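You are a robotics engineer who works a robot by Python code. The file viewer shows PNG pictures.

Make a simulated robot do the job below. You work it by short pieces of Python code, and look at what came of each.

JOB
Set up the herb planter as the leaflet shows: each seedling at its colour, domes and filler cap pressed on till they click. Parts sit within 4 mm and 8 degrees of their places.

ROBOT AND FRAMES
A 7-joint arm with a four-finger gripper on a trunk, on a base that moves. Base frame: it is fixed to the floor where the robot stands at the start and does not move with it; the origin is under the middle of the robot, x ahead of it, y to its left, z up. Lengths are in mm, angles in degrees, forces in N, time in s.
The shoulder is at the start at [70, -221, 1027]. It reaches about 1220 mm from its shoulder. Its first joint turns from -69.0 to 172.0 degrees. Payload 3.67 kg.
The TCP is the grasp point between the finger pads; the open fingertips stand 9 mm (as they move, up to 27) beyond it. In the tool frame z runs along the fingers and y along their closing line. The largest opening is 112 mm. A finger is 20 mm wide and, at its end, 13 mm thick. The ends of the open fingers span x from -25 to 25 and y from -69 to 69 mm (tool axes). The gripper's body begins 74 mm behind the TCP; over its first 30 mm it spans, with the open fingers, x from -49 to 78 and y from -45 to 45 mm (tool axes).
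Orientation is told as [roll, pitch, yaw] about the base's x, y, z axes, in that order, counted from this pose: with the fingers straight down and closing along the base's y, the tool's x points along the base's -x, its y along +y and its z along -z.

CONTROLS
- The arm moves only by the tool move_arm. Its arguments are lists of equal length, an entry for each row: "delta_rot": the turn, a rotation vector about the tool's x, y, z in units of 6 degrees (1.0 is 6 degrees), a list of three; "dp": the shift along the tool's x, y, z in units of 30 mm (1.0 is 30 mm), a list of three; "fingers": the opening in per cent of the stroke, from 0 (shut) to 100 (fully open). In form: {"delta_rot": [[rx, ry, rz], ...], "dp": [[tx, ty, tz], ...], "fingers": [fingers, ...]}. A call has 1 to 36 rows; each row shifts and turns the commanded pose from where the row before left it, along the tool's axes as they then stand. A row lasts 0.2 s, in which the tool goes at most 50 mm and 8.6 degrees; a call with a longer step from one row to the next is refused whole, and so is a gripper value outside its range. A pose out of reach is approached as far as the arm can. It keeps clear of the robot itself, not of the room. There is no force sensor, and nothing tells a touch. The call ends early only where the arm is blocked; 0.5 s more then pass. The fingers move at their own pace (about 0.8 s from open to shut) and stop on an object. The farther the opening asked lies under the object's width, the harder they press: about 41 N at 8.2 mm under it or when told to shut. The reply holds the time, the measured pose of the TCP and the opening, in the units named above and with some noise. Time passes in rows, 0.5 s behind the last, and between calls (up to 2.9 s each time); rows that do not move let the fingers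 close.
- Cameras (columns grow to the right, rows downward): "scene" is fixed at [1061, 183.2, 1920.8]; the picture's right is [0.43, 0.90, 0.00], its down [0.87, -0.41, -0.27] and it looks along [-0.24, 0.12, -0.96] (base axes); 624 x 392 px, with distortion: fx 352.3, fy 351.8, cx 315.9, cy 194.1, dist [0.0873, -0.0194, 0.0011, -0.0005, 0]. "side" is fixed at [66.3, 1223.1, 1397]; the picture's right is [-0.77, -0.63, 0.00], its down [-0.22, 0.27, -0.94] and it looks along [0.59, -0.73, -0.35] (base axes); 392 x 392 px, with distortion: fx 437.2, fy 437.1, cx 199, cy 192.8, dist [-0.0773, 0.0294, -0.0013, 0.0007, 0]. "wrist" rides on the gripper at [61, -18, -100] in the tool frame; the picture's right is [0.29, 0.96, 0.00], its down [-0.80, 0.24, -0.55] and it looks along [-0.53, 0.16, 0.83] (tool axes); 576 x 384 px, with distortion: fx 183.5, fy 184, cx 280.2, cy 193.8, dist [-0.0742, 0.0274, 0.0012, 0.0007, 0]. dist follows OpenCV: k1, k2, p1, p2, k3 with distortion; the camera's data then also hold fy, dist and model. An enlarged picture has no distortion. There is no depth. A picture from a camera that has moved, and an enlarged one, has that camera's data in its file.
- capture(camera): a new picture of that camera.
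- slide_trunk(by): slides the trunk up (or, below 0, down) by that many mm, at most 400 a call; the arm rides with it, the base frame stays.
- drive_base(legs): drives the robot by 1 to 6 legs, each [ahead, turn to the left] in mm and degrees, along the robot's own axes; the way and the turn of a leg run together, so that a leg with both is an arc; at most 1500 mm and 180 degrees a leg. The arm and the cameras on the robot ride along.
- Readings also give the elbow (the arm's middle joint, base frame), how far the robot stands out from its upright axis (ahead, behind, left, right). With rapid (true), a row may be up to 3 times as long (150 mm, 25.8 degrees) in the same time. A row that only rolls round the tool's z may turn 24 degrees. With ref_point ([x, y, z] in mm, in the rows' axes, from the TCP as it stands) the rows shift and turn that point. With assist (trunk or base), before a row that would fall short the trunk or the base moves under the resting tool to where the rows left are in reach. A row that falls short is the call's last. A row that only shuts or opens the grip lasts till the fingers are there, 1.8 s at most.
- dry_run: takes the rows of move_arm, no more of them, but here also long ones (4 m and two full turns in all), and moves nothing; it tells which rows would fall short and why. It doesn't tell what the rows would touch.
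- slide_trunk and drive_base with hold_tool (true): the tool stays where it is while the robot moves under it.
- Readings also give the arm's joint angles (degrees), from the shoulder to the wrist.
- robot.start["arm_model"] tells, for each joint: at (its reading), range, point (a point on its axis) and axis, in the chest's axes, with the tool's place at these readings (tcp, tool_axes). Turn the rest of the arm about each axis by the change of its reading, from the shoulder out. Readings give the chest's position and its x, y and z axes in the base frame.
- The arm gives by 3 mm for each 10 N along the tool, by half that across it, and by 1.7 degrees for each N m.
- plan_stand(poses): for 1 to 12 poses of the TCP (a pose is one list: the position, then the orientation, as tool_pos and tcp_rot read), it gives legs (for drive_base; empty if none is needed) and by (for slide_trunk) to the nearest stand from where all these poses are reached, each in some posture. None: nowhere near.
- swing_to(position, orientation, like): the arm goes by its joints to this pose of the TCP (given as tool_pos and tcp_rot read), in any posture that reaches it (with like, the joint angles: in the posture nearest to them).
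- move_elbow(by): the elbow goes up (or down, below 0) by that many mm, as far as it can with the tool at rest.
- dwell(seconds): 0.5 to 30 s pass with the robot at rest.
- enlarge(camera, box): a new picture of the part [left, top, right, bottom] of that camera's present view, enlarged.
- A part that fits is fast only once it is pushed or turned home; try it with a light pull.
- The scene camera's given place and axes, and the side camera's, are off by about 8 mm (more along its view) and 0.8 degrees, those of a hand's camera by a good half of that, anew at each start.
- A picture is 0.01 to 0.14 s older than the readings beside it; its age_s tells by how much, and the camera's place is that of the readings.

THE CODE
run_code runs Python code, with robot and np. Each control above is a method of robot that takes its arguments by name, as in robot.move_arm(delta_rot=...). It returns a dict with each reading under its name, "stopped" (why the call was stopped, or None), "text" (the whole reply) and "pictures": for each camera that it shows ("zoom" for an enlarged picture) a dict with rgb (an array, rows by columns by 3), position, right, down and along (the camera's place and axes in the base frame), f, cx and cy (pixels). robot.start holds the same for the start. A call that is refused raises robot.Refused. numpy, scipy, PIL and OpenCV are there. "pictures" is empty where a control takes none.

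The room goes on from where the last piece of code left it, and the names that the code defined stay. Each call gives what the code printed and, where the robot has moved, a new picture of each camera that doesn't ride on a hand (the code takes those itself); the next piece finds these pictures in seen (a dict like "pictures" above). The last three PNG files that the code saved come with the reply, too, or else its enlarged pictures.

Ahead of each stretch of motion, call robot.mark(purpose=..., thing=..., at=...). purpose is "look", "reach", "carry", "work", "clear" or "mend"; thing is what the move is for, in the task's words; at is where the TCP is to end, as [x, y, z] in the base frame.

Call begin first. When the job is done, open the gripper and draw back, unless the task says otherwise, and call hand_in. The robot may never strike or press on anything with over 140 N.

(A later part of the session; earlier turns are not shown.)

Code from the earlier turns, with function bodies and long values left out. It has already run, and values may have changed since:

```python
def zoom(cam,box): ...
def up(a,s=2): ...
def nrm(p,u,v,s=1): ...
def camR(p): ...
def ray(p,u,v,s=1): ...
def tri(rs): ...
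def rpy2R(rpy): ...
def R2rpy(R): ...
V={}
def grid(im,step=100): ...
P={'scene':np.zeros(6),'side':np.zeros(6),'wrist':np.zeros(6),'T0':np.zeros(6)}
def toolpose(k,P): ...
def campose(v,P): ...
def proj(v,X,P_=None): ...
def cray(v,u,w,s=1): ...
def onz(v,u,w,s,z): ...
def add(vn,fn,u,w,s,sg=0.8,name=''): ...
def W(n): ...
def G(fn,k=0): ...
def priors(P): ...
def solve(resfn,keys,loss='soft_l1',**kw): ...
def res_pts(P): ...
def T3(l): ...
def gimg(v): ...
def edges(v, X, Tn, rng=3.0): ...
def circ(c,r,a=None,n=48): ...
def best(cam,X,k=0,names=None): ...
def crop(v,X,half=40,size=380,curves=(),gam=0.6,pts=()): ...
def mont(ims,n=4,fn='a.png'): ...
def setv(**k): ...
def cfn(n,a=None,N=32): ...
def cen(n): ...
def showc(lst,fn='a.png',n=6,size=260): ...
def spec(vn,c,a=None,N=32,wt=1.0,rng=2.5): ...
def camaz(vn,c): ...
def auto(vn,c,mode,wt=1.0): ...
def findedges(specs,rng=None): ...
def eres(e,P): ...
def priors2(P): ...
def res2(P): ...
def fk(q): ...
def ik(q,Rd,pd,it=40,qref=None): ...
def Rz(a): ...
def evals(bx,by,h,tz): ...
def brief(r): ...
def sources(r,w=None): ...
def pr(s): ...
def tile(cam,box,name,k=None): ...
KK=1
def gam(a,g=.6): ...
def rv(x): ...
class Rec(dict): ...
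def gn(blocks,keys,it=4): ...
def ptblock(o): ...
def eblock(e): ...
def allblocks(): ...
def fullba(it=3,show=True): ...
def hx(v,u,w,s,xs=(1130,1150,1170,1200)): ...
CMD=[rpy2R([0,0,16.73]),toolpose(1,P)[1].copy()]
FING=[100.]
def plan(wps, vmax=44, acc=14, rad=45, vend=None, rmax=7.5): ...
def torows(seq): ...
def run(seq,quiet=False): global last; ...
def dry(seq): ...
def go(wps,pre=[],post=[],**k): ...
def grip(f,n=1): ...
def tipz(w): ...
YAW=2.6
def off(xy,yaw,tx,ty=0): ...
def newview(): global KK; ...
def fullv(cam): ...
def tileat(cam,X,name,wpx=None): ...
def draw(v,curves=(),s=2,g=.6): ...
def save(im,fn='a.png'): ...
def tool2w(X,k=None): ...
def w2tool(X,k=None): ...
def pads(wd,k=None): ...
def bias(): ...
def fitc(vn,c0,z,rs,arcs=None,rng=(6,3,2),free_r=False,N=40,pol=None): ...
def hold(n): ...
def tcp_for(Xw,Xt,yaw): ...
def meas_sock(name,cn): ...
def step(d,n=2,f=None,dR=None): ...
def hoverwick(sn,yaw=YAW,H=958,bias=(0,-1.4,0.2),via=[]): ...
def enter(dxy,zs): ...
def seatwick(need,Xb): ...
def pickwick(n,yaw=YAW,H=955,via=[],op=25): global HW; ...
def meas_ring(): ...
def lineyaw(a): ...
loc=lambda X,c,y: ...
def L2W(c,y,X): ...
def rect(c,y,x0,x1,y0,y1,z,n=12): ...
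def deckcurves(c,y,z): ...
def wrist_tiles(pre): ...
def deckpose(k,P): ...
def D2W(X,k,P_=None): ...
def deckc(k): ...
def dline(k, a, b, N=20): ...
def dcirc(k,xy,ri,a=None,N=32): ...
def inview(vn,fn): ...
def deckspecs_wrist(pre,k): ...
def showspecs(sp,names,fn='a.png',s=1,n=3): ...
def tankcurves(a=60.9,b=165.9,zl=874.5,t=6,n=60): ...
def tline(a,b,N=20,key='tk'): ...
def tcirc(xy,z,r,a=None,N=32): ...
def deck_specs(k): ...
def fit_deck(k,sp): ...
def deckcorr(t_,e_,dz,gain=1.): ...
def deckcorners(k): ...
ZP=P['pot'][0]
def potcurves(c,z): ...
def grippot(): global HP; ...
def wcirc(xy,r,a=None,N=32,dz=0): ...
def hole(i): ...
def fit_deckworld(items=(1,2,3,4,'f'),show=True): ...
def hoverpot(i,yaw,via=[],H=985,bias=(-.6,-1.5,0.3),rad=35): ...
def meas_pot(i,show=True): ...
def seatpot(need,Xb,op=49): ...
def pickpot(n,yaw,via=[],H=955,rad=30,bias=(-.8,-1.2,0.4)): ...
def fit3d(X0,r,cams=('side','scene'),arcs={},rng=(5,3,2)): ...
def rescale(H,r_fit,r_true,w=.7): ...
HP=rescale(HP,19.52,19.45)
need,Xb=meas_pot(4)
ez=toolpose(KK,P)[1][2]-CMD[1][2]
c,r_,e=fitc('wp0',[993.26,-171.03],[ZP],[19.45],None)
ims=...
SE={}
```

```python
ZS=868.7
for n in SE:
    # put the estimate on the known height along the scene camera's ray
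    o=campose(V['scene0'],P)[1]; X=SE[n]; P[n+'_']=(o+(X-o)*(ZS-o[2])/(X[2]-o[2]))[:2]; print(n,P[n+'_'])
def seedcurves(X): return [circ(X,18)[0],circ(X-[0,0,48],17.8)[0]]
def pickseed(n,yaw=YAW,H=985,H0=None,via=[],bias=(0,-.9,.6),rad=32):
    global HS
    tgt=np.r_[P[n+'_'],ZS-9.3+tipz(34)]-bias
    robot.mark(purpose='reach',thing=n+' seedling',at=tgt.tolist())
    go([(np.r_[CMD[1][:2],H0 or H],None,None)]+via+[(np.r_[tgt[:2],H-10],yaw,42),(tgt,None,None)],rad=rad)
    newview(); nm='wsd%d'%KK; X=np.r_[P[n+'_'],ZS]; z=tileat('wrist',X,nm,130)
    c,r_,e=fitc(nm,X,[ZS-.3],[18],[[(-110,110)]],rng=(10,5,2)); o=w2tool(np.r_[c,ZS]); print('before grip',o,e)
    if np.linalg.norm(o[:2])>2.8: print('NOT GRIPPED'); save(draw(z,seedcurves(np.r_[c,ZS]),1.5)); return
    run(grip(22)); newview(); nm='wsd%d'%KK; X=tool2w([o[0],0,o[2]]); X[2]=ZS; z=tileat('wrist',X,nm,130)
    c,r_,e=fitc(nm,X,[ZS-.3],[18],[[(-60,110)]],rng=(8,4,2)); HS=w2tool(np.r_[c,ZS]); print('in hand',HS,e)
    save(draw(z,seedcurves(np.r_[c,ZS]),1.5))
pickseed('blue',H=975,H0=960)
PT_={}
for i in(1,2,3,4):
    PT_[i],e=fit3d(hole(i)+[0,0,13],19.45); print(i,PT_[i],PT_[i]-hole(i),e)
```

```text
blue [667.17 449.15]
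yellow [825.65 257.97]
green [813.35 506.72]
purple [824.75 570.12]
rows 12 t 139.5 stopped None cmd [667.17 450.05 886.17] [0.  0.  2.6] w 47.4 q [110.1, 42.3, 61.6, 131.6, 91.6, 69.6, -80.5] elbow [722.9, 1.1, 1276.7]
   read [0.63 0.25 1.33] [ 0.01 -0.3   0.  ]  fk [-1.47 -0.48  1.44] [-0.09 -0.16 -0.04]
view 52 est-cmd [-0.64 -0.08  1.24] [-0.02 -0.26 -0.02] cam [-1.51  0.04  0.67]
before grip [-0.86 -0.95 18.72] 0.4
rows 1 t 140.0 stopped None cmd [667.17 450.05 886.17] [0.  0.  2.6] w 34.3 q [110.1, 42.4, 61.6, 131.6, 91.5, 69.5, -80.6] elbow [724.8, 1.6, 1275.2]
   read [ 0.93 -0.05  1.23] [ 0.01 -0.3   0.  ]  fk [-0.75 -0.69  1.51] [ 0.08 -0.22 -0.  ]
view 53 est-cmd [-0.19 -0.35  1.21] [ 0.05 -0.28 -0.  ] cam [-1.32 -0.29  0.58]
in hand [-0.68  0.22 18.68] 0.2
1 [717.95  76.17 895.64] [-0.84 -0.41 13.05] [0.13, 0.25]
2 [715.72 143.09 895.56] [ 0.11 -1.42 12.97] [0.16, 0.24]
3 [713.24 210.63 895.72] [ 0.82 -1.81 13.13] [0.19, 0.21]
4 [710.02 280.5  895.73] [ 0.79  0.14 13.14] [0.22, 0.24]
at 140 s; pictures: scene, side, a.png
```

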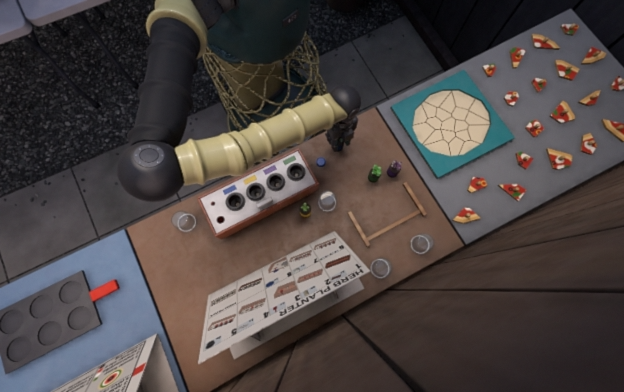

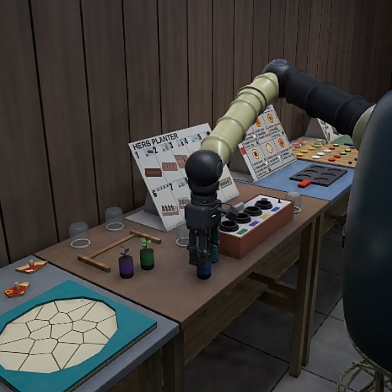

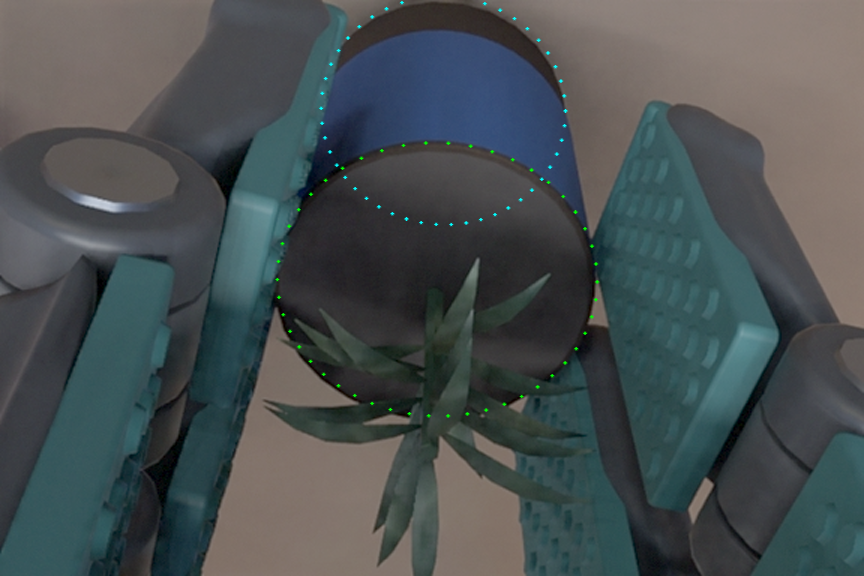

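```python
ZC=895.65
def meas_seed(i):
    newview(); k=KK; nm='wz%d'%k; Xt=tool2w(HS); z=tileat('wrist',tool2w([8,0,45]),nm,130)
    c,r_,e=fitc(nm,Xt-[0,0,.3],[Xt[2]-.3],[18],[[(-60,110)]],rng=(5,2)); slip=c-Xt[:2]; print('slip',slip,e)
    ch,r_,e=fitc(nm,PT_[i],[ZC,ZC-8],[24.33,29.0],[[(-50,75)],[(-40,65)]],rng=(6,3,2),N=70); Xb=tool2w(HS+[0,0,50]); need=ch-Xb[:2]-slip; print('pot',ch,PT_[i],e,'bottom',Xb,'need(wrist)',need)
    im=draw(z,[circ(Xt,18)[0],circ(np.r_[ch,ZC],24.33)[0],circ(np.r_[ch,ZC],19.45)[0],circ(np.r_[ch,ZC-8],29)[0]],1.5,g=.5)
    zs=tileat('side',PT_[i]+[0,0,20],nm+'s'); im2=crop(zs,PT_[i]+[0,0,20],45,576,curves=[circ(PT_[i],19.45)[0],circ(Xb+[0,0,2],18)[0],circ(Xt,18)[0]],gam=.5)
    save(np.hstack([im,im2]),'b.png'); return need,Xb
def hoverseed(i,yaw=YAW,via=[],H=990,bias=(-.3,-1.4,0.7),rad=[35,22]):
    tgt=tcp_for(np.r_[PT_[i][:2],ZC+50+4],HS,yaw)-bias
    robot.mark(purpose='carry',thing='seedling',at=(tgt-[0,0,43]).tolist())
    go([(np.r_[CMD[1][:2],H],None,None)]+via+[(np.r_[tgt[:2],H+8],yaw,None),(tgt,None,None)],rad=rad,vend=(12,6))
    return meas_seed(i)
need,Xb=hoverseed(1)
```

```text
rows 18 t 144.1 stopped None cmd [717.59  77.32 967.63] [0.  0.  2.6] w 34.3 q [128.2, 94.2, 58.6, 131.6, 92.6, 96.7, -127.5] elbow [418.0, -291.5, 1133.0]
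   read [-0.49 -1.92  1.77] [ 0.1  0.1 -0. ]  fk [-0.22 -2.73  1.49] [ 0.12  0.03 -0.09]
view 54 est-cmd [-0.4  -2.21  1.54] [ 0.09  0.04 -0.05] cam [-0.55 -1.74  1.19]
slip [ 0.06 -0.19] 0.24
pot [717.24  76.12] [717.95  76.17 895.64] 0.11 bottom [717.81  75.48 900.49] need(wrist) [-0.63  0.83]
at 144 s; pictures: scene, side, b.png
```

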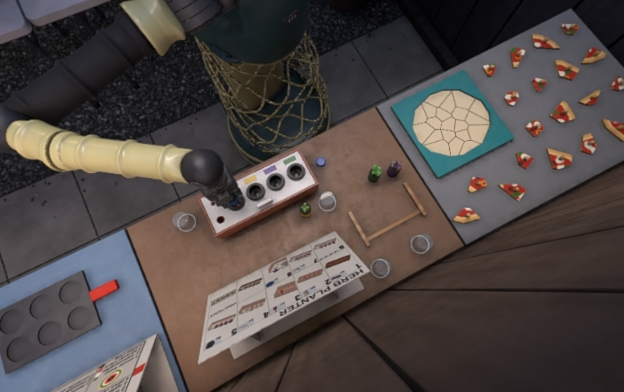

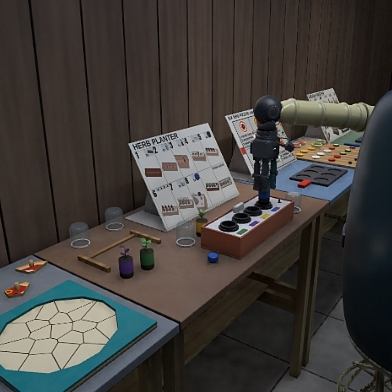

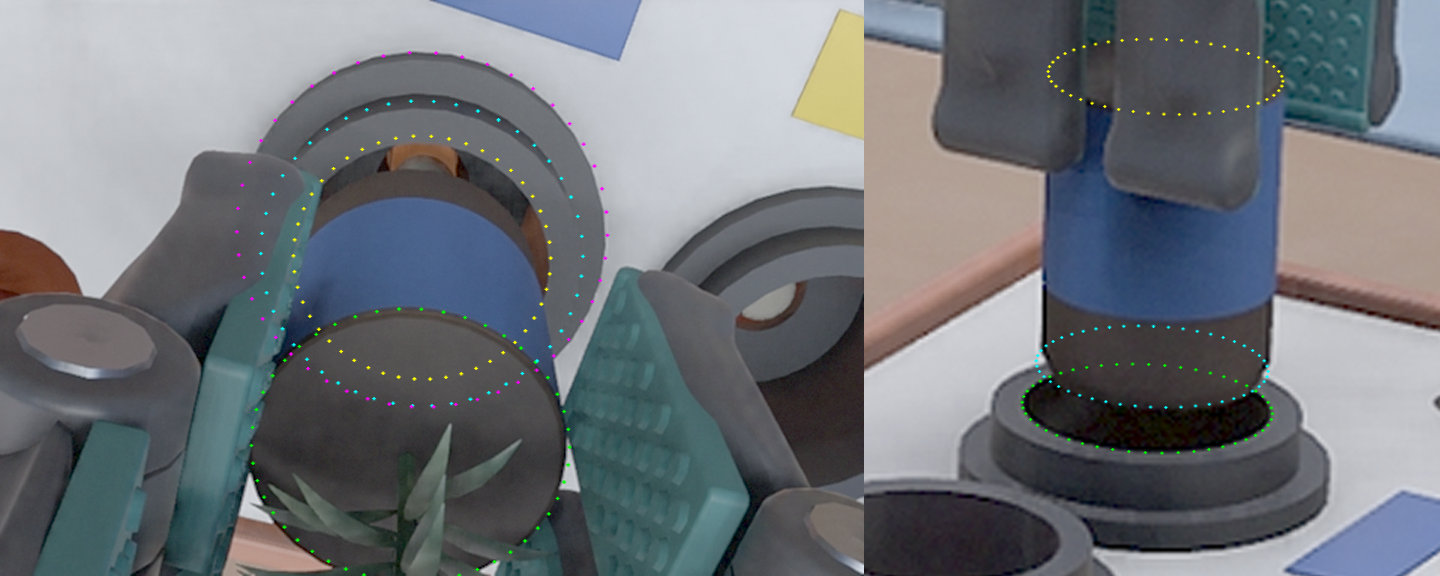

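```python
def fitpot(nm,i):
    ch,r_,e=fitc(nm,PT_[i],[ZC-13],[29.0],[[(-45,65)]],rng=(7,4,2),N=70)
    ch,r_,e=fitc(nm,ch,[ZC-13,ZC,ZC],[29.0,19.45,24.33],[[(-45,65)],[(-45,60)],[(-45,60)]],rng=(2,1.5),N=70)
    return ch,e
def meas_seed(i,new=True):
    if new: newview()
    k=KK; nm='wz%d'%k; Xt=tool2w(HS); z=tileat('wrist',tool2w([8,0,45]),nm,130)
    c,r_,e=fitc(nm,Xt-[0,0,.3],[Xt[2]-.3],[18],[[(-60,110)]],rng=(5,2)); slip=c-Xt[:2]; print('slip',slip,e)
    ch,e=fitpot(nm,i); Xb=tool2w(HS+[0,0,50]); need=ch-Xb[:2]-slip; print('pot',ch,PT_[i],e,'bottom',Xb,'need(wrist)',need)
    im=draw(z,[circ(Xt,18)[0],circ(np.r_[ch,ZC],24.33)[0],circ(np.r_[ch,ZC],19.45)[0],circ(np.r_[ch,ZC-13],29)[0]],1.5,g=.5)
    zs=tileat('side',PT_[i]+[0,0,20],nm+'s'); im2=crop(zs,PT_[i]+[0,0,20],45,576,curves=[circ(PT_[i],19.45)[0],circ(Xb+[0,0,2],18)[0],circ(Xt,18)[0]],gam=.5)
    save(np.hstack([im,im2]),'b.png'); return need,Xb
need,Xb=meas_seed(1,False)
```

```text
slip [ 0.06 -0.19] 0.23
pot [718.35  76.23] [717.95  76.17 895.64] 0.16 bottom [717.81  75.48 900.49] need(wrist) [0.48 0.94]
at 144 s; pictures: b.png
```

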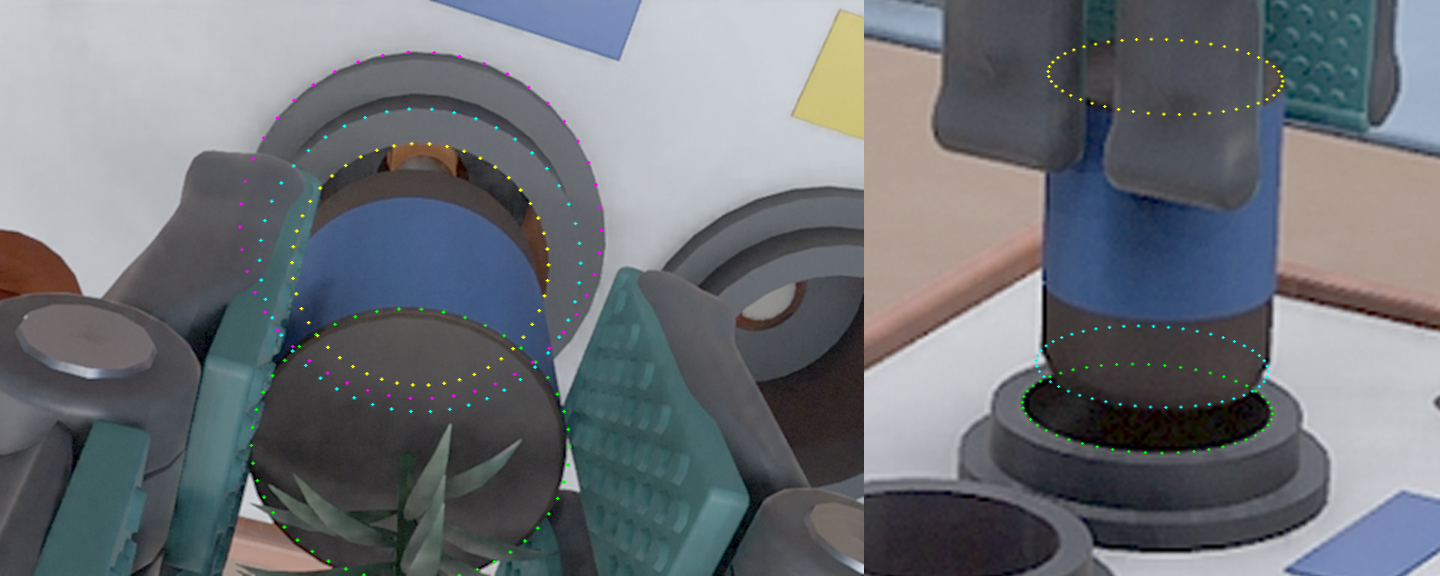

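```python
def seatseed(i,need,Xb,gain=.55):
    dz=ZC-39-0.2-Xb[2]
    run([(CMD[1]+[need[0]*gain,need[1]*gain,dz*f],CMD[0].copy(),FING[0]) for f in(.05,.14,.3,.55,.8,.95,1)])
    need,Xb=meas_seed(i); return Xb[2]<ZC-39+2
ok=seatseed(1,need,Xb); print(ok)
if ok:
    robot.mark(purpose='clear',thing='blue seedling',at=(CMD[1]+[0,0,60]).tolist()); run(grip(40),quiet=True)
    pickseed('yellow',H=975,H0=992,rad=[22,32])
    print(fit3d(PT_[1]+[0,0,11],18,arcs={'side':(-110,110),'scene':(-80,80)}))
```

```text
rows 7 t 145.6 stopped None cmd [717.85  77.84 923.59] [0.  0.  2.6] w 34.3 q [122.2, 94.4, 58.1, 131.8, 88.5, 91.7, -127.9] elbow [409.7, -296.9, 1134.4]
   read [ 0.15 -2.04  0.61] [ 0.1  0.  -0. ]  fk [-0.62 -1.55  1.13] [0.1  0.04 0.06]
view 55 est-cmd [-0.46 -1.64  0.89] [0.11 0.01 0.  ] cam [-1.37 -1.04  0.98]
slip [ 0.08 -0.12] 0.48
pot [718.1   76.82] [717.95  76.17 895.64] 0.14 bottom [718.05  76.58 855.8 ] need(wrist) [-0.03  0.35]
True
rows 14 t 149.4 stopped None cmd [825.65 258.87 886.17] [0.  0.  2.6] w 46.1 q [113.1, 63.8, 56.8, 119.1, 92.9, 74.6, -113.9] elbow [619.9, -159.8, 1235.8]
   read [-0.55 -1.97  0.53] [-0.   0.1 -0. ]  fk [ 0.96 -2.27  1.73] [-0.06 -0.01  0.01]
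view 56 est-cmd [ 0.03 -1.98  1.02] [-0.03  0.04 -0.03] cam [-0.66 -1.41  0.58]
before grip [-0.4   1.07 18.49] 0.32
rows 1 t 150.0 stopped None cmd [825.65 258.87 886.17] [0.  0.  2.6] w 33.8 q [113.1, 63.8, 56.8, 119.1, 93.0, 74.6, -113.9] elbow [623.4, -160.0, 1234.4]
   read [ 0.15 -1.67  2.03] [0. 0. 0.]  fk [ 0.4  -2.26  1.77] [-0.02  0.08 -0.03]
view 57 est-cmd [ 0.22 -1.77  1.58] [ 0.    0.01 -0.02] cam [ 0.03 -0.98  0.28]
in hand [ 0.17 -0.15 19.04] 0.14
(array([717.82,  75.44, 906.97]), [0.14, 0.12])
at 150 s; pictures: scene, side, b.png, a.png
```

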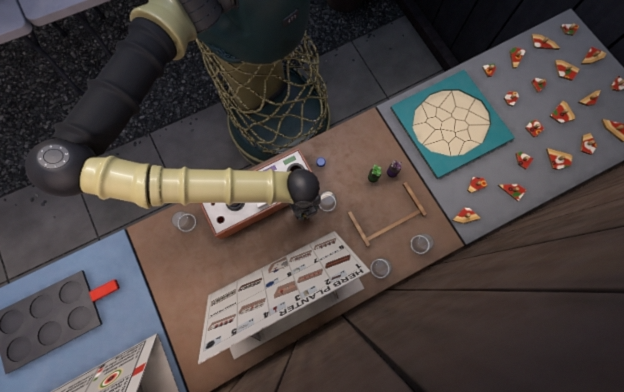

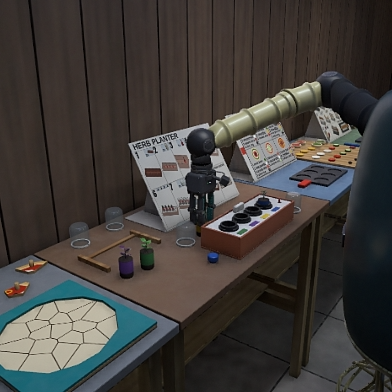

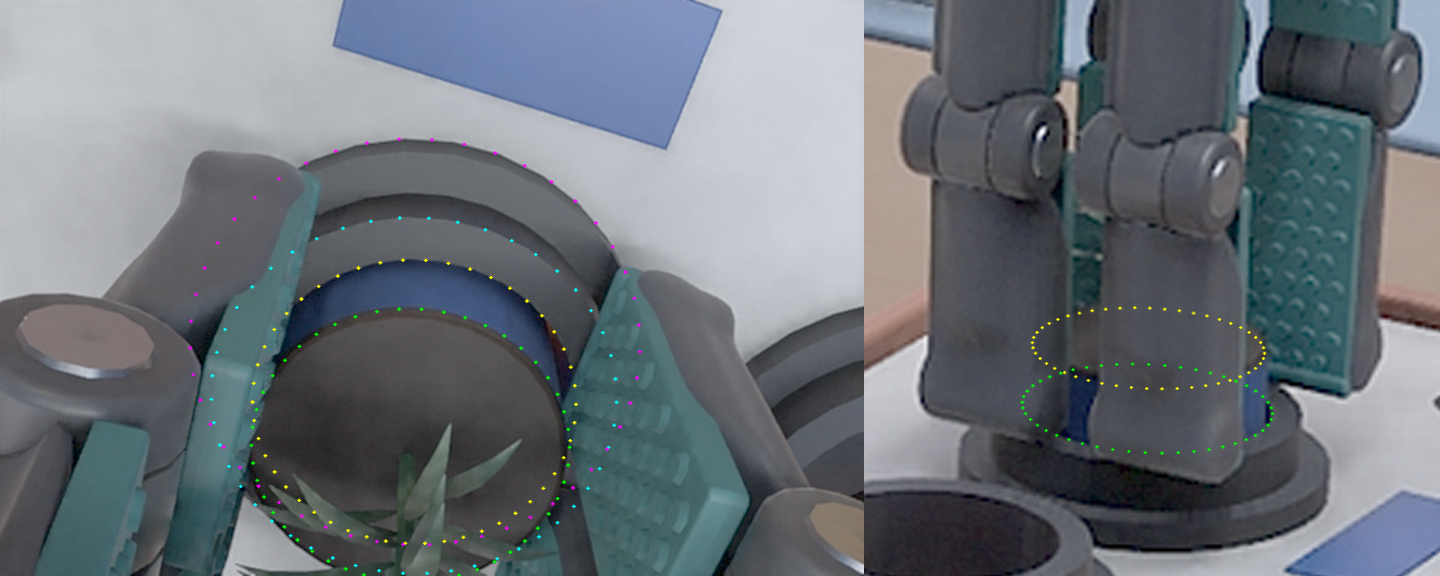

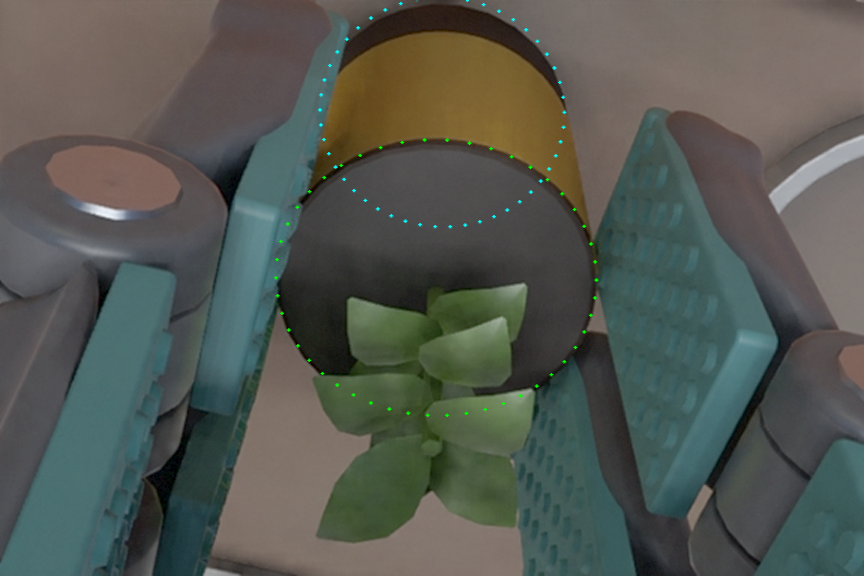

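```python
need,Xb=hoverseed(2,bias=(-.5,-1.9,1.0))
if np.linalg.norm(need)<2:
    ok=seatseed(2,need,Xb); print(ok)
    if ok:
        robot.mark(purpose='clear',thing='yellow seedling',at=(CMD[1]+[0,0,60]).tolist()); run(grip(40),quiet=True)
        pickseed('purple',H=978,H0=992,rad=[22,32],bias=(0,-.6,.8))
        print(fit3d(PT_[2]+[0,0,11],18,arcs={'side':(-110,110),'scene':(-80,80)}))
```

```text
rows 13 t 153.1 stopped None cmd [716.38 145.15 967.69] [0.  0.  2.6] w 33.8 q [125.7, 85.6, 58.0, 133.6, 94.4, 90.9, -118.5] elbow [472.7, -271.4, 1180.4]
   read [-0.98 -2.35  0.81] [-0.   0.1 -0.1]  fk [ 0.45 -1.79  2.14] [ 0.02  0.07 -0.11]
view 58 est-cmd [-0.43 -1.89  1.09] [ 0.    0.07 -0.12] cam [-1.11 -1.18 -0.46]
slip [-0.02 -0.06] 0.15
pot [716.63 143.47] [715.72 143.09 895.56] 0.11 bottom [715.69 143.1  899.74] need(wrist) [0.95 0.44]
rows 7 t 154.9 stopped None cmd [716.91 145.39 924.41] [0.  0.  2.6] w 33.8 q [122.8, 85.4, 54.9, 133.7, 90.2, 86.7, -118.4] elbow [474.4, -267.2, 1175.7]
   read [ 0.09 -0.79  2.19] [ 0.1 -0.1  0. ]  fk [ 0.41 -0.88  2.45] [-0.08  0.1   0.02]
view 59 est-cmd [-0.04 -0.66  1.82] [-0.01 -0.02 -0.  ] cam [-1.2   0.05 -0.17]
slip [-0.04 -0.02] 0.11
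pot [716.33 143.81] [715.72 143.09 895.56] 0.06 bottom [716.72 144.56 857.18] need(wrist) [-0.35 -0.73]
True
rows 19 t 159.7 stopped None cmd [824.75 570.72 885.97] [0.  0.  2.6] w 45.9 q [106.3, 28.9, 63.9, 103.7, 100.5, 69.5, -96.3] elbow [759.5, 122.1, 1268.5]
   read [-1.25 -1.52 -1.37] [-0.01  0.2   0.1 ]  fk [-0.18 -0.44  0.39] [0.03 0.19 0.  ]
view 60 est-cmd [-0.72 -0.94 -0.55] [0.03 0.21 0.03] cam [-0.74 -0.77 -0.79]
before grip [-0.71 -0.45 16.72] 0.13
rows 1 t 160.2 stopped None cmd [824.75 570.72 885.97] [0.  0.  2.6] w 34.3 q [106.2, 28.9, 63.9, 103.8, 100.4, 69.4, -96.2] elbow [759.5, 122.1, 1268.5]
   read [-0.65 -1.52  0.43] [-0.01  0.2   0.1 ]  fk [-1.26 -0.26 -0.92] [0.08 0.22 0.03]
view 61 est-cmd [-1.4  -0.79 -0.28] [0.07 0.21 0.03] cam [-3.21 -0.37 -0.45]
in hand [-1.66  0.22 16.98] 0.29
(array([717.09, 144.36, 905.56]), [0.11, 0.06])
at 160 s; pictures: scene, side, b.png, a.png
```

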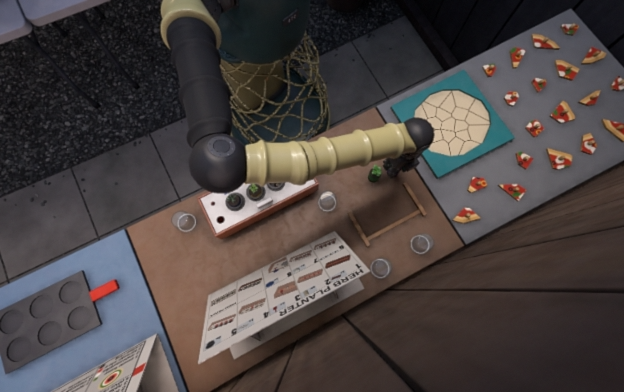

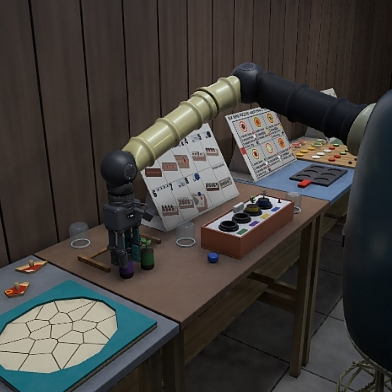

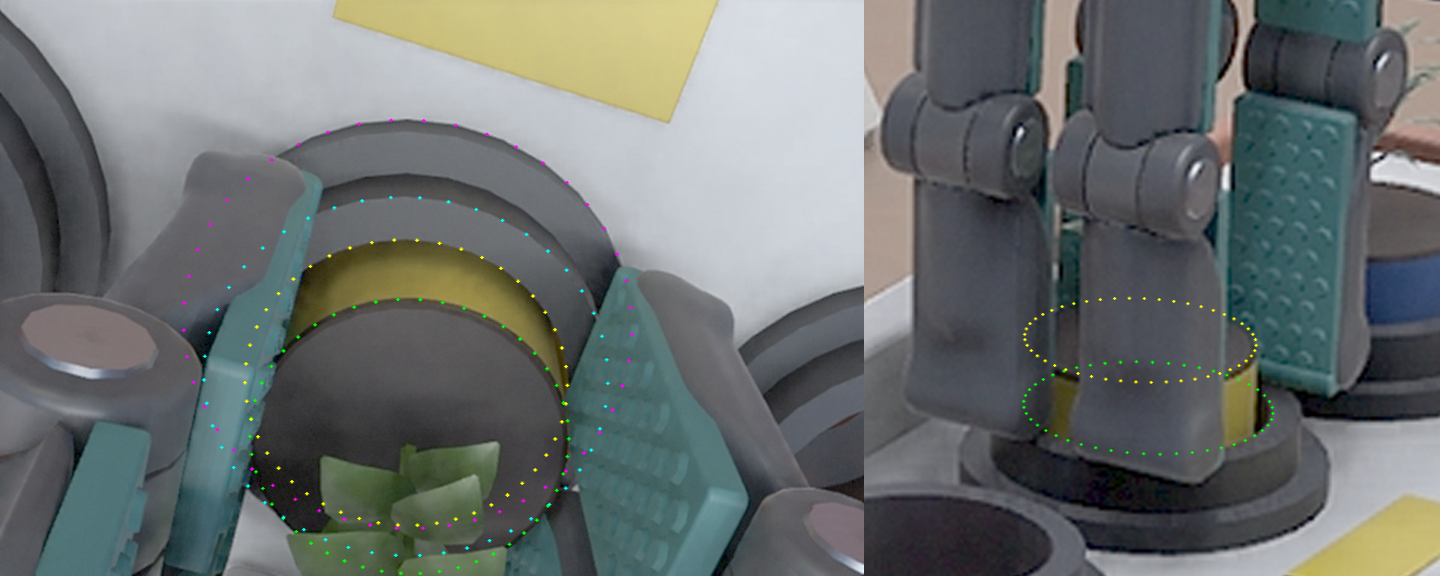

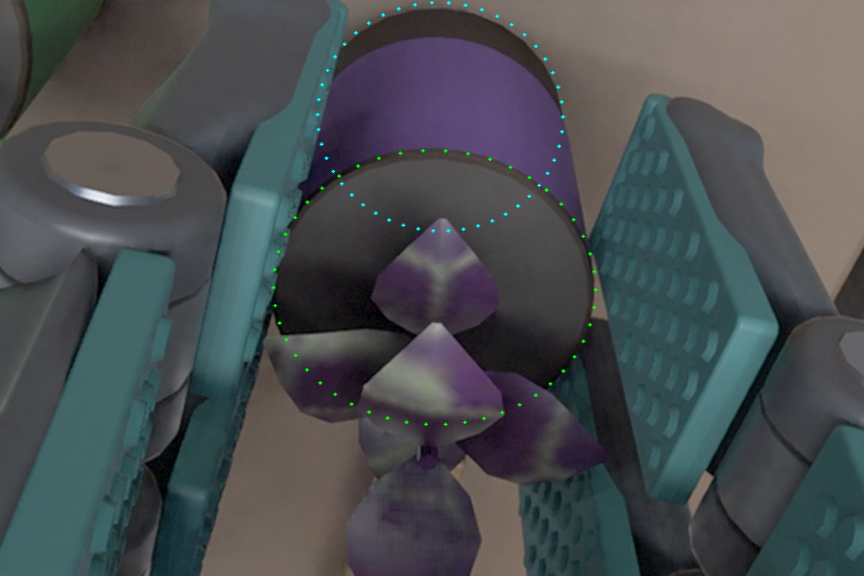

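```python
need,Xb=hoverseed(3,bias=(-.5,-1.7,1.0),rad=[30,22])
if np.linalg.norm(need)<2:
    ok=seatseed(3,need,Xb+[0,0,-.4],gain=.45); print(ok)
    if ok:
        robot.mark(purpose='clear',thing='purple seedling',at=(CMD[1]+[0,0,60]).tolist()); run(grip(40),quiet=True)
        pickseed('green',H=975,H0=992,rad=[22,32],bias=(-.6,-.8,0.0))
        print(fit3d(PT_[3]+[0,0,11],18,arcs={'side':(-110,110),'scene':(-80,80)}))
```

```text
rows 18 t 164.3 stopped None cmd [712.1  212.03 965.63] [0.  0.  2.6] w 34.3 q [124.2, 76.3, 57.8, 134.6, 96.5, 85.5, -110.1] elbow [534.0, -233.0, 1224.8]
   read [-0.7  -0.13  1.47] [-0.01  0.2   0.1 ]  fk [-0.86 -0.64  2.46] [0.1  0.17 0.02]
view 62 est-cmd [-1.1  -0.19  1.69] [0.06 0.2  0.04] cam [-2.39  0.56  0.56]
slip [-0.04 -0.15] 0.37
pot [713.07 210.92] [713.24 210.63 895.72] 0.1 bottom [712.4  212.2  900.33] need(wrist) [ 0.71 -1.12]
rows 7 t 166.0 stopped None cmd [712.42 211.52 922.15] [0.  0.  2.6] w 34.3 q [117.5, 76.6, 58.2, 134.7, 91.1, 82.2, -109.6] elbow [538.0, -233.6, 1208.9]
   read [-0.12 -1.12  3.05] [-0.01  0.2   0.1 ]  fk [-0.42 -1.59  2.71] [ 0.07  0.17 -0.02]
view 63 est-cmd [-0.29 -1.13  2.79] [0.06 0.14 0.01] cam [-0.37 -0.22  2.44]
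slip [-0.05 -0.14] 0.28
pot [713.93 210.76] [713.24 210.63 895.72] 0.09 bottom [713.61 210.76 857.96] need(wrist) [0.37 0.14]
True
rows 16 t 170.1 stopped None cmd [813.95 507.52 886.77] [0.  0.  2.6] w 46.4 q [107.8, 35.7, 62.4, 109.8, 98.5, 69.5, -96.8] elbow [743.5, 59.1, 1270.6]
   read [ 0.65 -1.12 -0.77] [-0.1  0.1  0.1]  fk [ 0.31 -0.04  1.24] [ 0.01  0.05 -0.04]
view 64 est-cmd [ 0.41 -0.4   0.31] [-0.    0.1   0.01] cam [0.1  0.33 0.6 ]
before grip [ 1.19 -1.54 18.38] 0.23
rows 1 t 170.9 stopped None cmd [813.95 507.52 886.77] [0.  0.  2.6] w 33.9 q [107.8, 35.8, 62.5, 109.9, 98.6, 69.5, -96.8] elbow [743.3, 55.6, 1271.5]
   read [ 1.85 -0.42  1.13] [-0.   0.1  0.1]  fk [-0.61 -0.11  2.02] [ 0.13  0.15 -0.05]
view 65 est-cmd [ 0.51 -0.14  1.46] [ 0.06  0.11 -0.  ] cam [0.06 0.38 0.98]
in hand [ 0.32  0.16 19.53] 0.16
(array([713.44, 211.18, 907.32]), [0.14, 0.0])
at 171 s; pictures: scene, side, b.png, a.png
```

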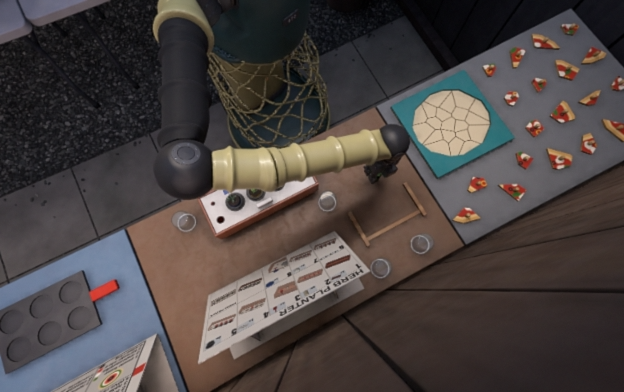

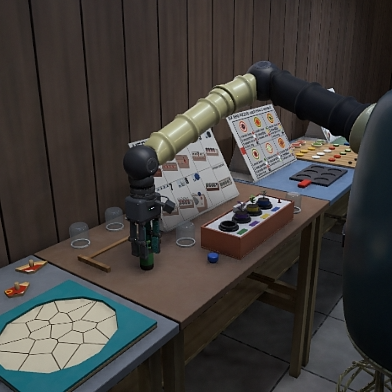

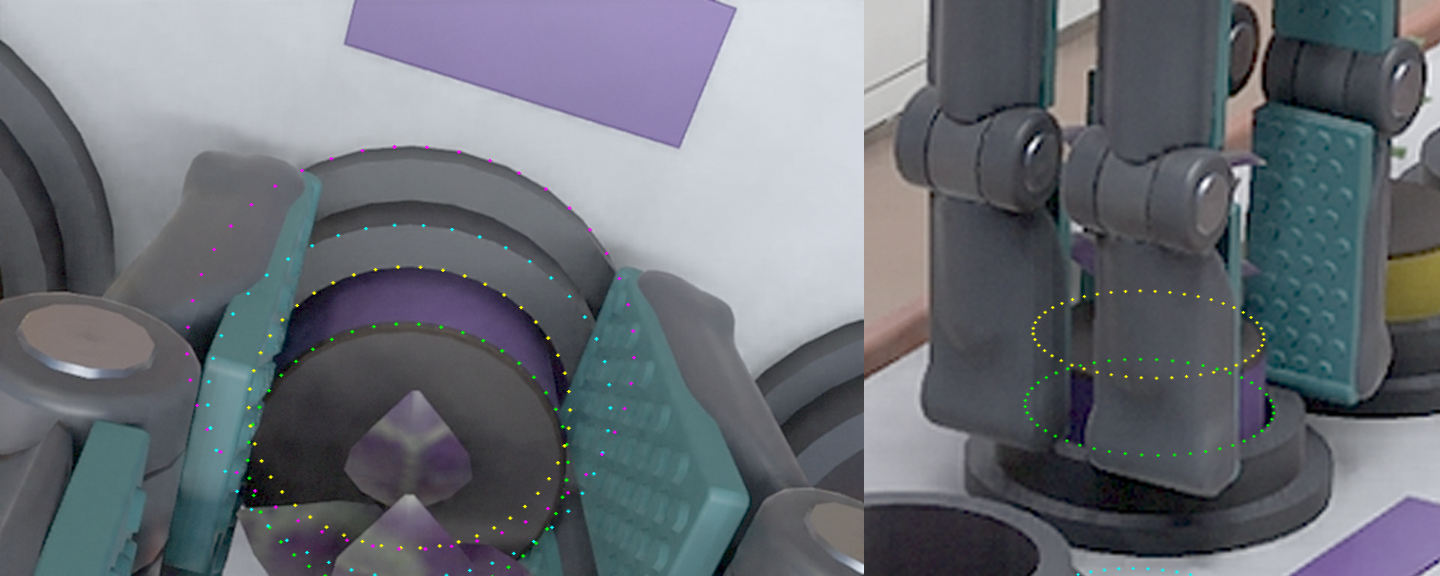

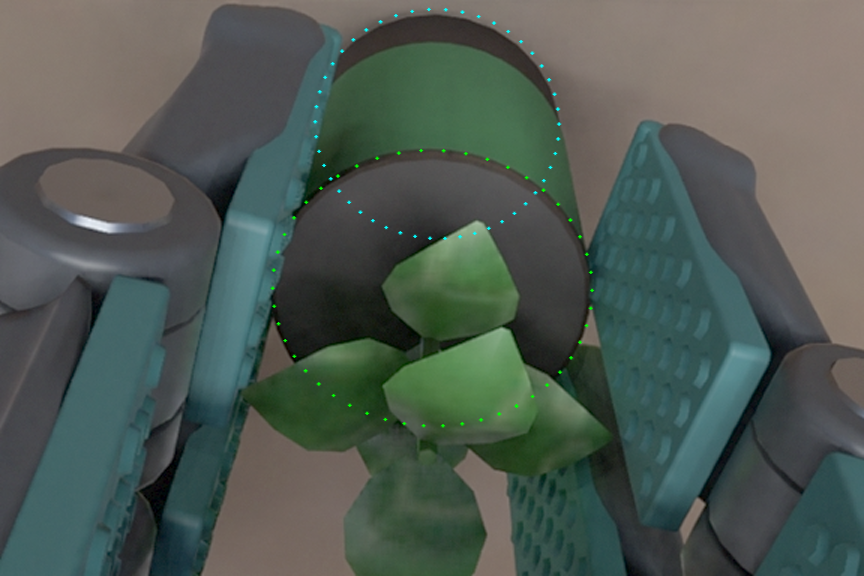

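```python
need,Xb=hoverseed(4,bias=(-.5,-1.0,1.2),rad=[35,22])
if np.linalg.norm(need)<2:
    ok=seatseed(4,need,Xb,gain=.45); print(ok)
    if ok:
        robot.mark(purpose='clear',thing='green seedling',at=(CMD[1]+[0,0,60]).tolist()); run(grip(40),quiet=True)
ims=[]
def domecurves(c,z0=818.7): return [circ(np.r_[c[:2],z0+6],24.9)[0],circ(np.r_[c[:2],z0+6],28.2)[0],circ(np.r_[c[:2],z0],28.2)[0],circ(np.r_[c[:2],z0+50],28)[0],circ(np.r_[c[:2],z0+62],18)[0]]
for n in('d2','d4','d3'):
    X=np.r_[P[n+'_'],850]; z=tileat('side',X,'tmp'); ims.append(crop(z,X,48,600,curves=domecurves(X),gam=.5))
mont(ims,3,'c.png'); print(P['dome'],[P['d%d_'%i] for i in(1,2,3,4)])
```

```text
rows 15 t 174.4 stopped None cmd [710.85 281.36 967.98] [0.  0.  2.6] w 33.9 q [120.9, 66.6, 59.9, 133.9, 97.7, 80.9, -102.3] elbow [597.3, -179.7, 1261.9]
   read [ 0.55 -1.26  0.42] [ 0.1  0.1 -0.1]  fk [ 0.72 -2.4   1.13] [ 0.07  0.06 -0.08]
view 66 est-cmd [ 0.58 -1.53  0.49] [ 0.07  0.06 -0.09] cam [ 0.35 -0.32 -0.68]
slip [-0.03 -0.21] 0.05
pot [710.56 280.22] [710.02 280.5  895.73] 0.13 bottom [711.02 280.06 898.94] need(wrist) [-0.43  0.37]
rows 7 t 176.0 stopped None cmd [710.65 281.53 925.49] [0.  0.  2.6] w 33.9 q [117.0, 66.4, 58.4, 134.2, 93.1, 78.0, -101.3] elbow [602.4, -179.6, 1246.5]
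   read [-0.75 -1.93  1.51] [-0.   0.1 -0. ]  fk [-0.29  0.08  1.69] [ 0.08  0.05 -0.06]
view 67 est-cmd [-0.74 -0.95  1.54] [ 0.06  0.07 -0.02] cam [-1.63 -1.08  1.3 ]
slip [-0.03 -0.12] 0.14
pot [710.85 280.74] [710.02 280.5  895.73] 0.14 bottom [709.5  280.79 857.5 ] need(wrist) [1.38 0.07]
True
[824.54  24.93  28.19] [array([696.  , -91.32]), array([826.86, 332.92]), array([1079.69,  388.  ]), array([1067.78,  532.86])]
at 177 s; pictures: scene, side, b.png, c.png
```

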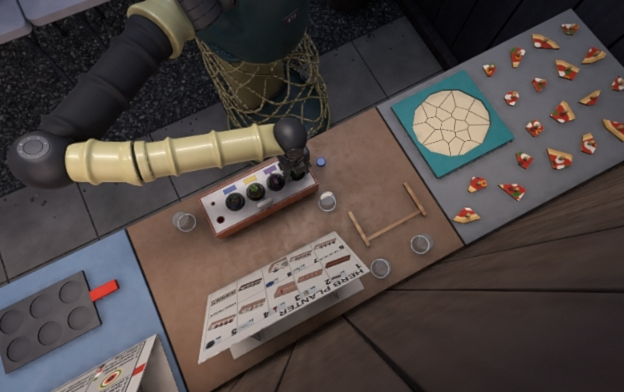

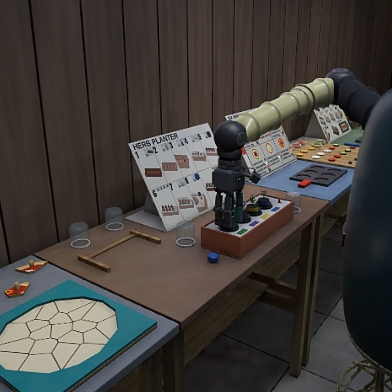

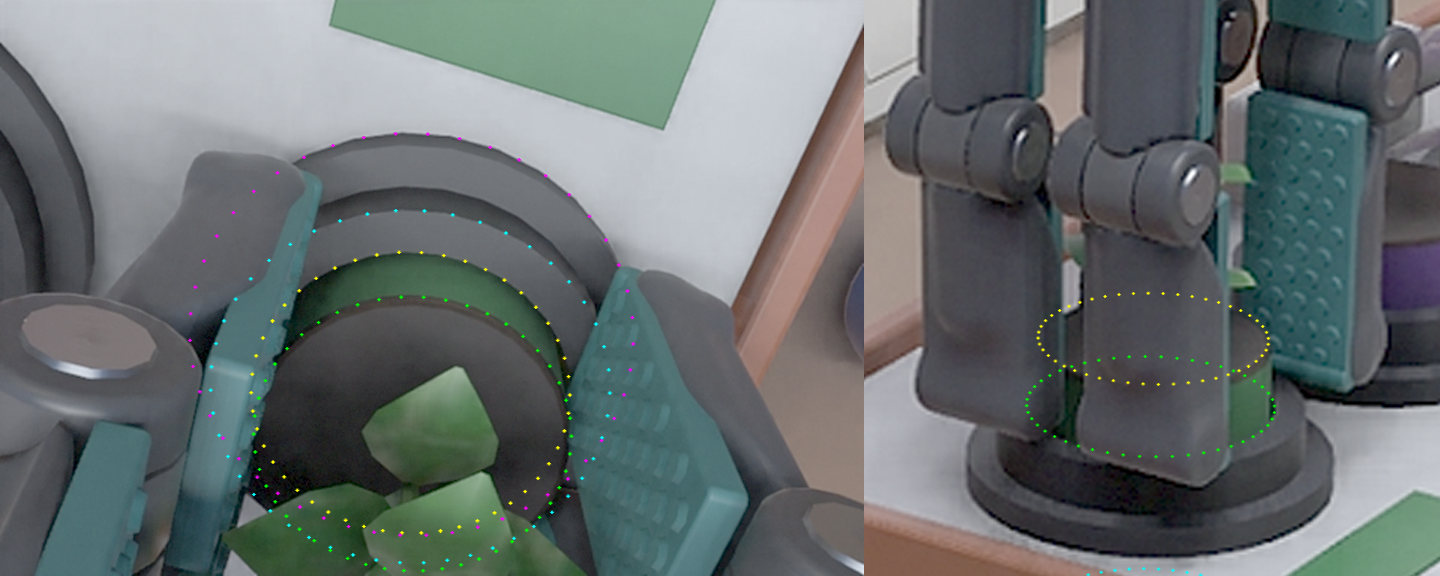

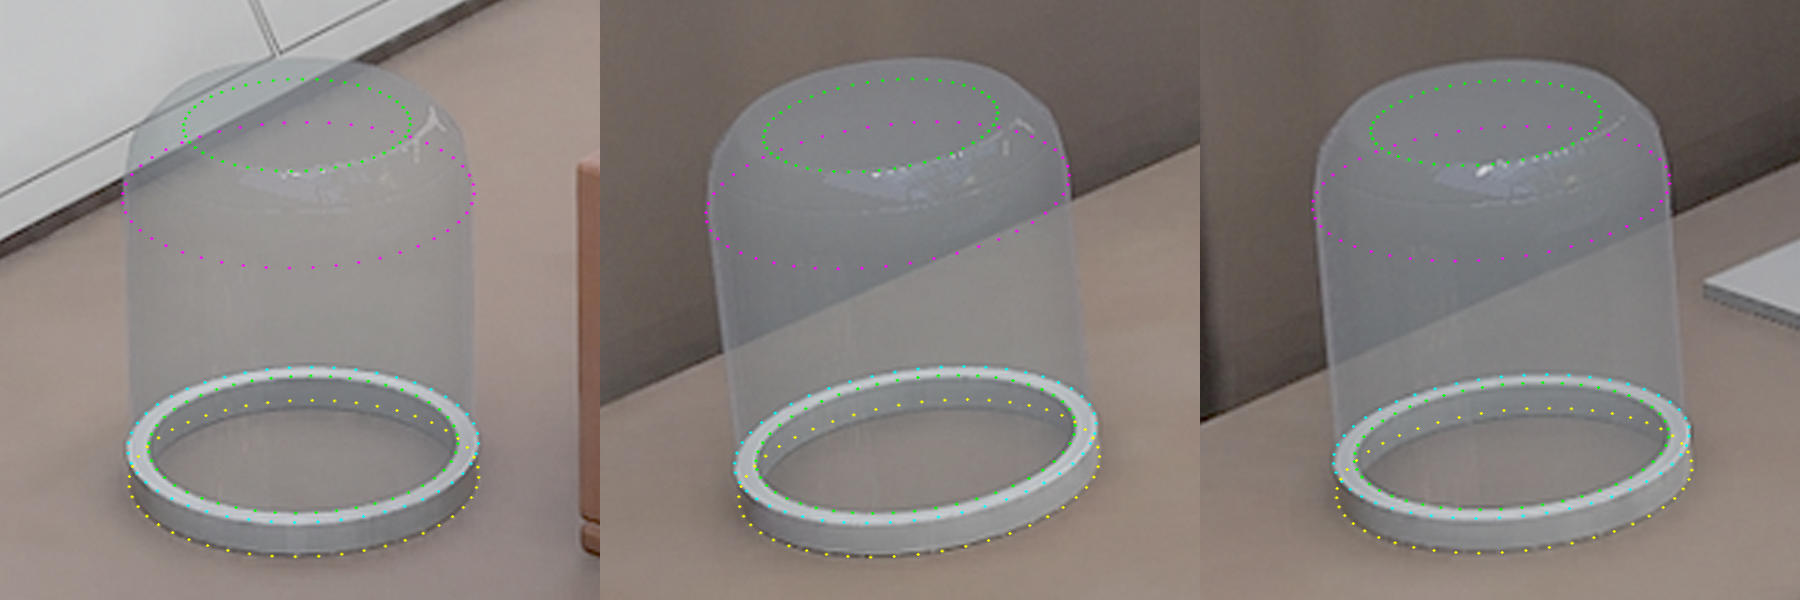

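```python
ZD=P['dome'][0]; RI,RO=24.93,28.19
def domec(X): return [circ(X,RI)[0],circ(X,RO)[0]]
def fitring(nm,X,arc=(-75,85)):
    return fitc(nm,X,[X[2],X[2]],[RI,RO],[[arc],[arc]],rng=(5,3,2),N=60)
def pickdome(n,R=YAW,H=975,H0=992,via=[],bias=(0,-1,.6),rad=[22,32],op=60,tipH=30,doit=True):
    Rm=rpy2R([0,0,R]) if np.isscalar(R) else R
    tgt=np.r_[P[n+'_'],818.7+tipH+tipz(53)]-bias
    robot.mark(purpose='reach',thing='dome',at=tgt.tolist())
    go([(np.r_[CMD[1][:2],H0],None,None)]+via+[(np.r_[tgt[:2],H-10],Rm,op),(tgt,None,None)],rad=rad)
    newview(); nm='wdm%d'%KK; X=np.r_[P[n+'_'],ZD]; z=tileat('wrist',X,nm,150)
    c,r_,e=fitring(nm,X); o=w2tool(np.r_[c,ZD]); print('before grip',o,e)
    if np.linalg.norm(o[:2])>2.8: print('NOT GRIPPED'); save(draw(z,domec(np.r_[c,ZD]),1.5)); return
    gripdome(c)
def gripdome(c):
    global HD,RD
    run(grip(38)); newview(); nm='wdm%d'%KK; X=np.r_[c,ZD]; o=w2tool(X); X=tool2w([o[0],0,o[2]]); X[2]=ZD; z=tileat('wrist',X,nm,150)
    c,r_,e=fitring(nm,X); HD=w2tool(np.r_[c,ZD]); RD=toolpose(KK,P)[0].T; print('in hand',HD,e)
    save(draw(z,domec(np.r_[c,ZD]),1.5))
pickdome('d2')
for i in(1,2,3,4):
    X,e=fit3d(PT_[i]+[0,0,11],18,arcs={'side':(-110,110),'scene':(-80,80)}); print(i,X,e)
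```

```text
rows 12 t 179.4 stopped None cmd [826.86 333.92 874.32] [0.  0.  2.6] w 67.5 q [110.1, 55.0, 58.2, 117.1, 93.6, 71.5, -107.4] elbow [674.4, -98.2, 1246.4]
   read [ 1.44 -3.02  2.88] [-0.1  0.1  0. ]  fk [ 0.35 -0.42  2.5 ] [ 0.03  0.04 -0.17]
view 68 est-cmd [ 0.27 -1.33  2.61] [ 0.01  0.08 -0.04] cam [-2.24  0.24  2.31]
before grip [-1.15 -0.1  52.39] 0.41
rows 1 t 180.0 stopped None cmd [826.86 333.92 874.32] [0.  0.  2.6] w 53.4 q [110.1, 55.0, 58.2, 117.1, 93.6, 71.4, -107.5] elbow [674.4, -98.2, 1246.4]
   read [ 1.64 -3.42  2.68] [-0.   0.1 -0. ]  fk [ 0.37 -0.02  2.55] [ 0.13  0.01 -0.07]
view 69 est-cmd [ 0.4  -1.42  2.52] [ 0.08  0.07 -0.01] cam [-2.05 -0.23  2.11]
in hand [-1.18  0.08 52.29] 0.46
1 [717.75  75.13 906.94] [0.24, 0.15]
2 [715.03 147.65 907.11] [0.08, 0.0]
3 [714.53 209.57 906.52] [0.15, 0.0]
4 [708.16 282.33 907.89] [0.18, 0.0]
at 180 s; pictures: scene, side, a.png
```

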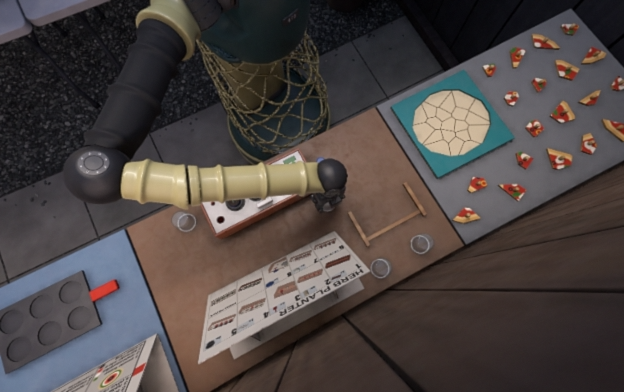

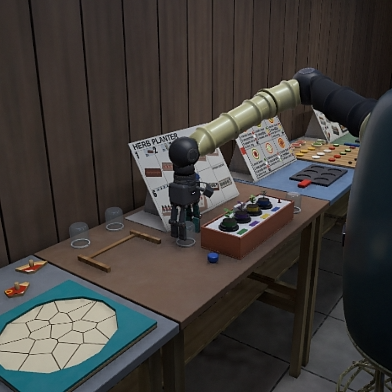

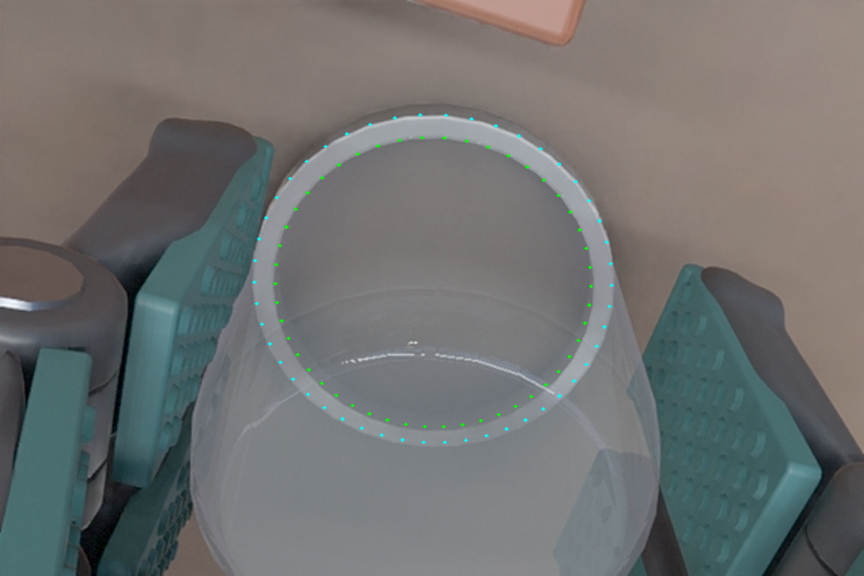

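```python
c,r_,e=fitc('wdm%d'%KK,tool2w(HD),[ZD],[RO],None,rng=(4,2),free_r=True,N=72); print(w2tool(np.r_[c,ZD]),r_,e)
HD=rescale(w2tool(np.r_[c,ZD]),r_[0],RO,.5); print(HD)
RH=5.8
def dome_pts(k=None):
    R,t=toolpose(KK if k is None else k,P); Xt=t+R@HD; ax=R@RD@[0,0,1.]; return Xt,Xt-ax*RH,ax
def meas_dome(i,new=True,arc=(-50,60)):
    if new: newview()
    k=KK; nm='wy%d'%k; Xt,Xb,ax=dome_pts(); z=tileat('wrist',Xt+tool2w([6,0,0])-tool2w([0,0,0]),nm,130)
    c,r_,e=fitc(nm,Xt,[Xt[2]],[RO],[[(-150,150)]],rng=(4,2),N=72); slip=c-Xt[:2]; print('slip',slip,e,'axis',ax)
    ch,r_,e=fitc(nm,PT_[i],[ZC-13],[29.0],[[arc]],rng=(6,3,2),N=90); need=ch-Xb[:2]-slip; print('pot',ch,PT_[i],e,'bottom',Xb,'need(wrist)',need)
    im=draw(z,[circ(np.r_[c,Xt[2]],RO)[0],circ(np.r_[ch,ZC],24.33)[0],circ(np.r_[ch,ZC],19.45)[0],circ(np.r_[ch,ZC-13],29)[0]],1.5,g=.6)
    zs=tileat('side',PT_[i]+[0,0,10],nm+'s'); im2=crop(zs,PT_[i]+[0,0,10],45,576,curves=[circ(PT_[i]-[0,0,13],29)[0],circ(Xb,RO)[0]],gam=.5)
    save(np.hstack([im,im2]),'b.png'); return need,Xb
def hoverdome(i,R=YAW-90,via=[],H=1018,bias=(-.3,-1.4,1.0),rad=[45,20]):
    Rm=rpy2R([0,0,R]) if np.isscalar(R) else R
    tgt=np.r_[PT_[i][:2],ZC+3.5+RH]-Rm@HD-bias
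    robot.mark(purpose='carry',thing='dome',at=(tgt-[0,0,11.5]).tolist())
    go([(np.r_[CMD[1][:2],H],None,None)]+via+[(np.r_[tgt[:2],H+8],Rm,None),(tgt,None,None)],rad=rad,vend=(14,7))
    return meas_dome(i)
PT_[2][:2]=[716.0,143.4]; PT_[3][:2]=[713.4,210.7]; PT_[4][:2]=[710.3,280.5]
need,Xb=hoverdome(2)
```

```text
[-1.57  0.25 52.29] [28.56] 0.18
[-1.13  0.14 51.33]
rows 25 t 185.6 stopped None cmd [716.11 145.92 955.28] [  0.    0.  -87.4] w 53.4 q [128.9, 85.4, 52.9, 133.8, 93.3, 89.1, -28.3] elbow [473.8, -269.0, 1185.9]
   read [-0.11 -0.62  1.42] [ 0.   0.  -0.1]  fk [ 0.13 -0.09  2.18] [ 0.17 -0.03 -0.19]
view 70 est-cmd [-0.37 -0.45  1.52] [ 0.09 -0.02 -0.17] cam [-1.91 -0.84  0.43]
slip [-0.31  0.17] 0.3 axis [ 0. -0.  1.]
pot [715.6  143.36] [716.   143.4  895.56] 0.16 bottom [715.94 144.43 899.67] need(wrist) [-0.03 -1.23]
at 186 s; pictures: scene, side, b.png
```

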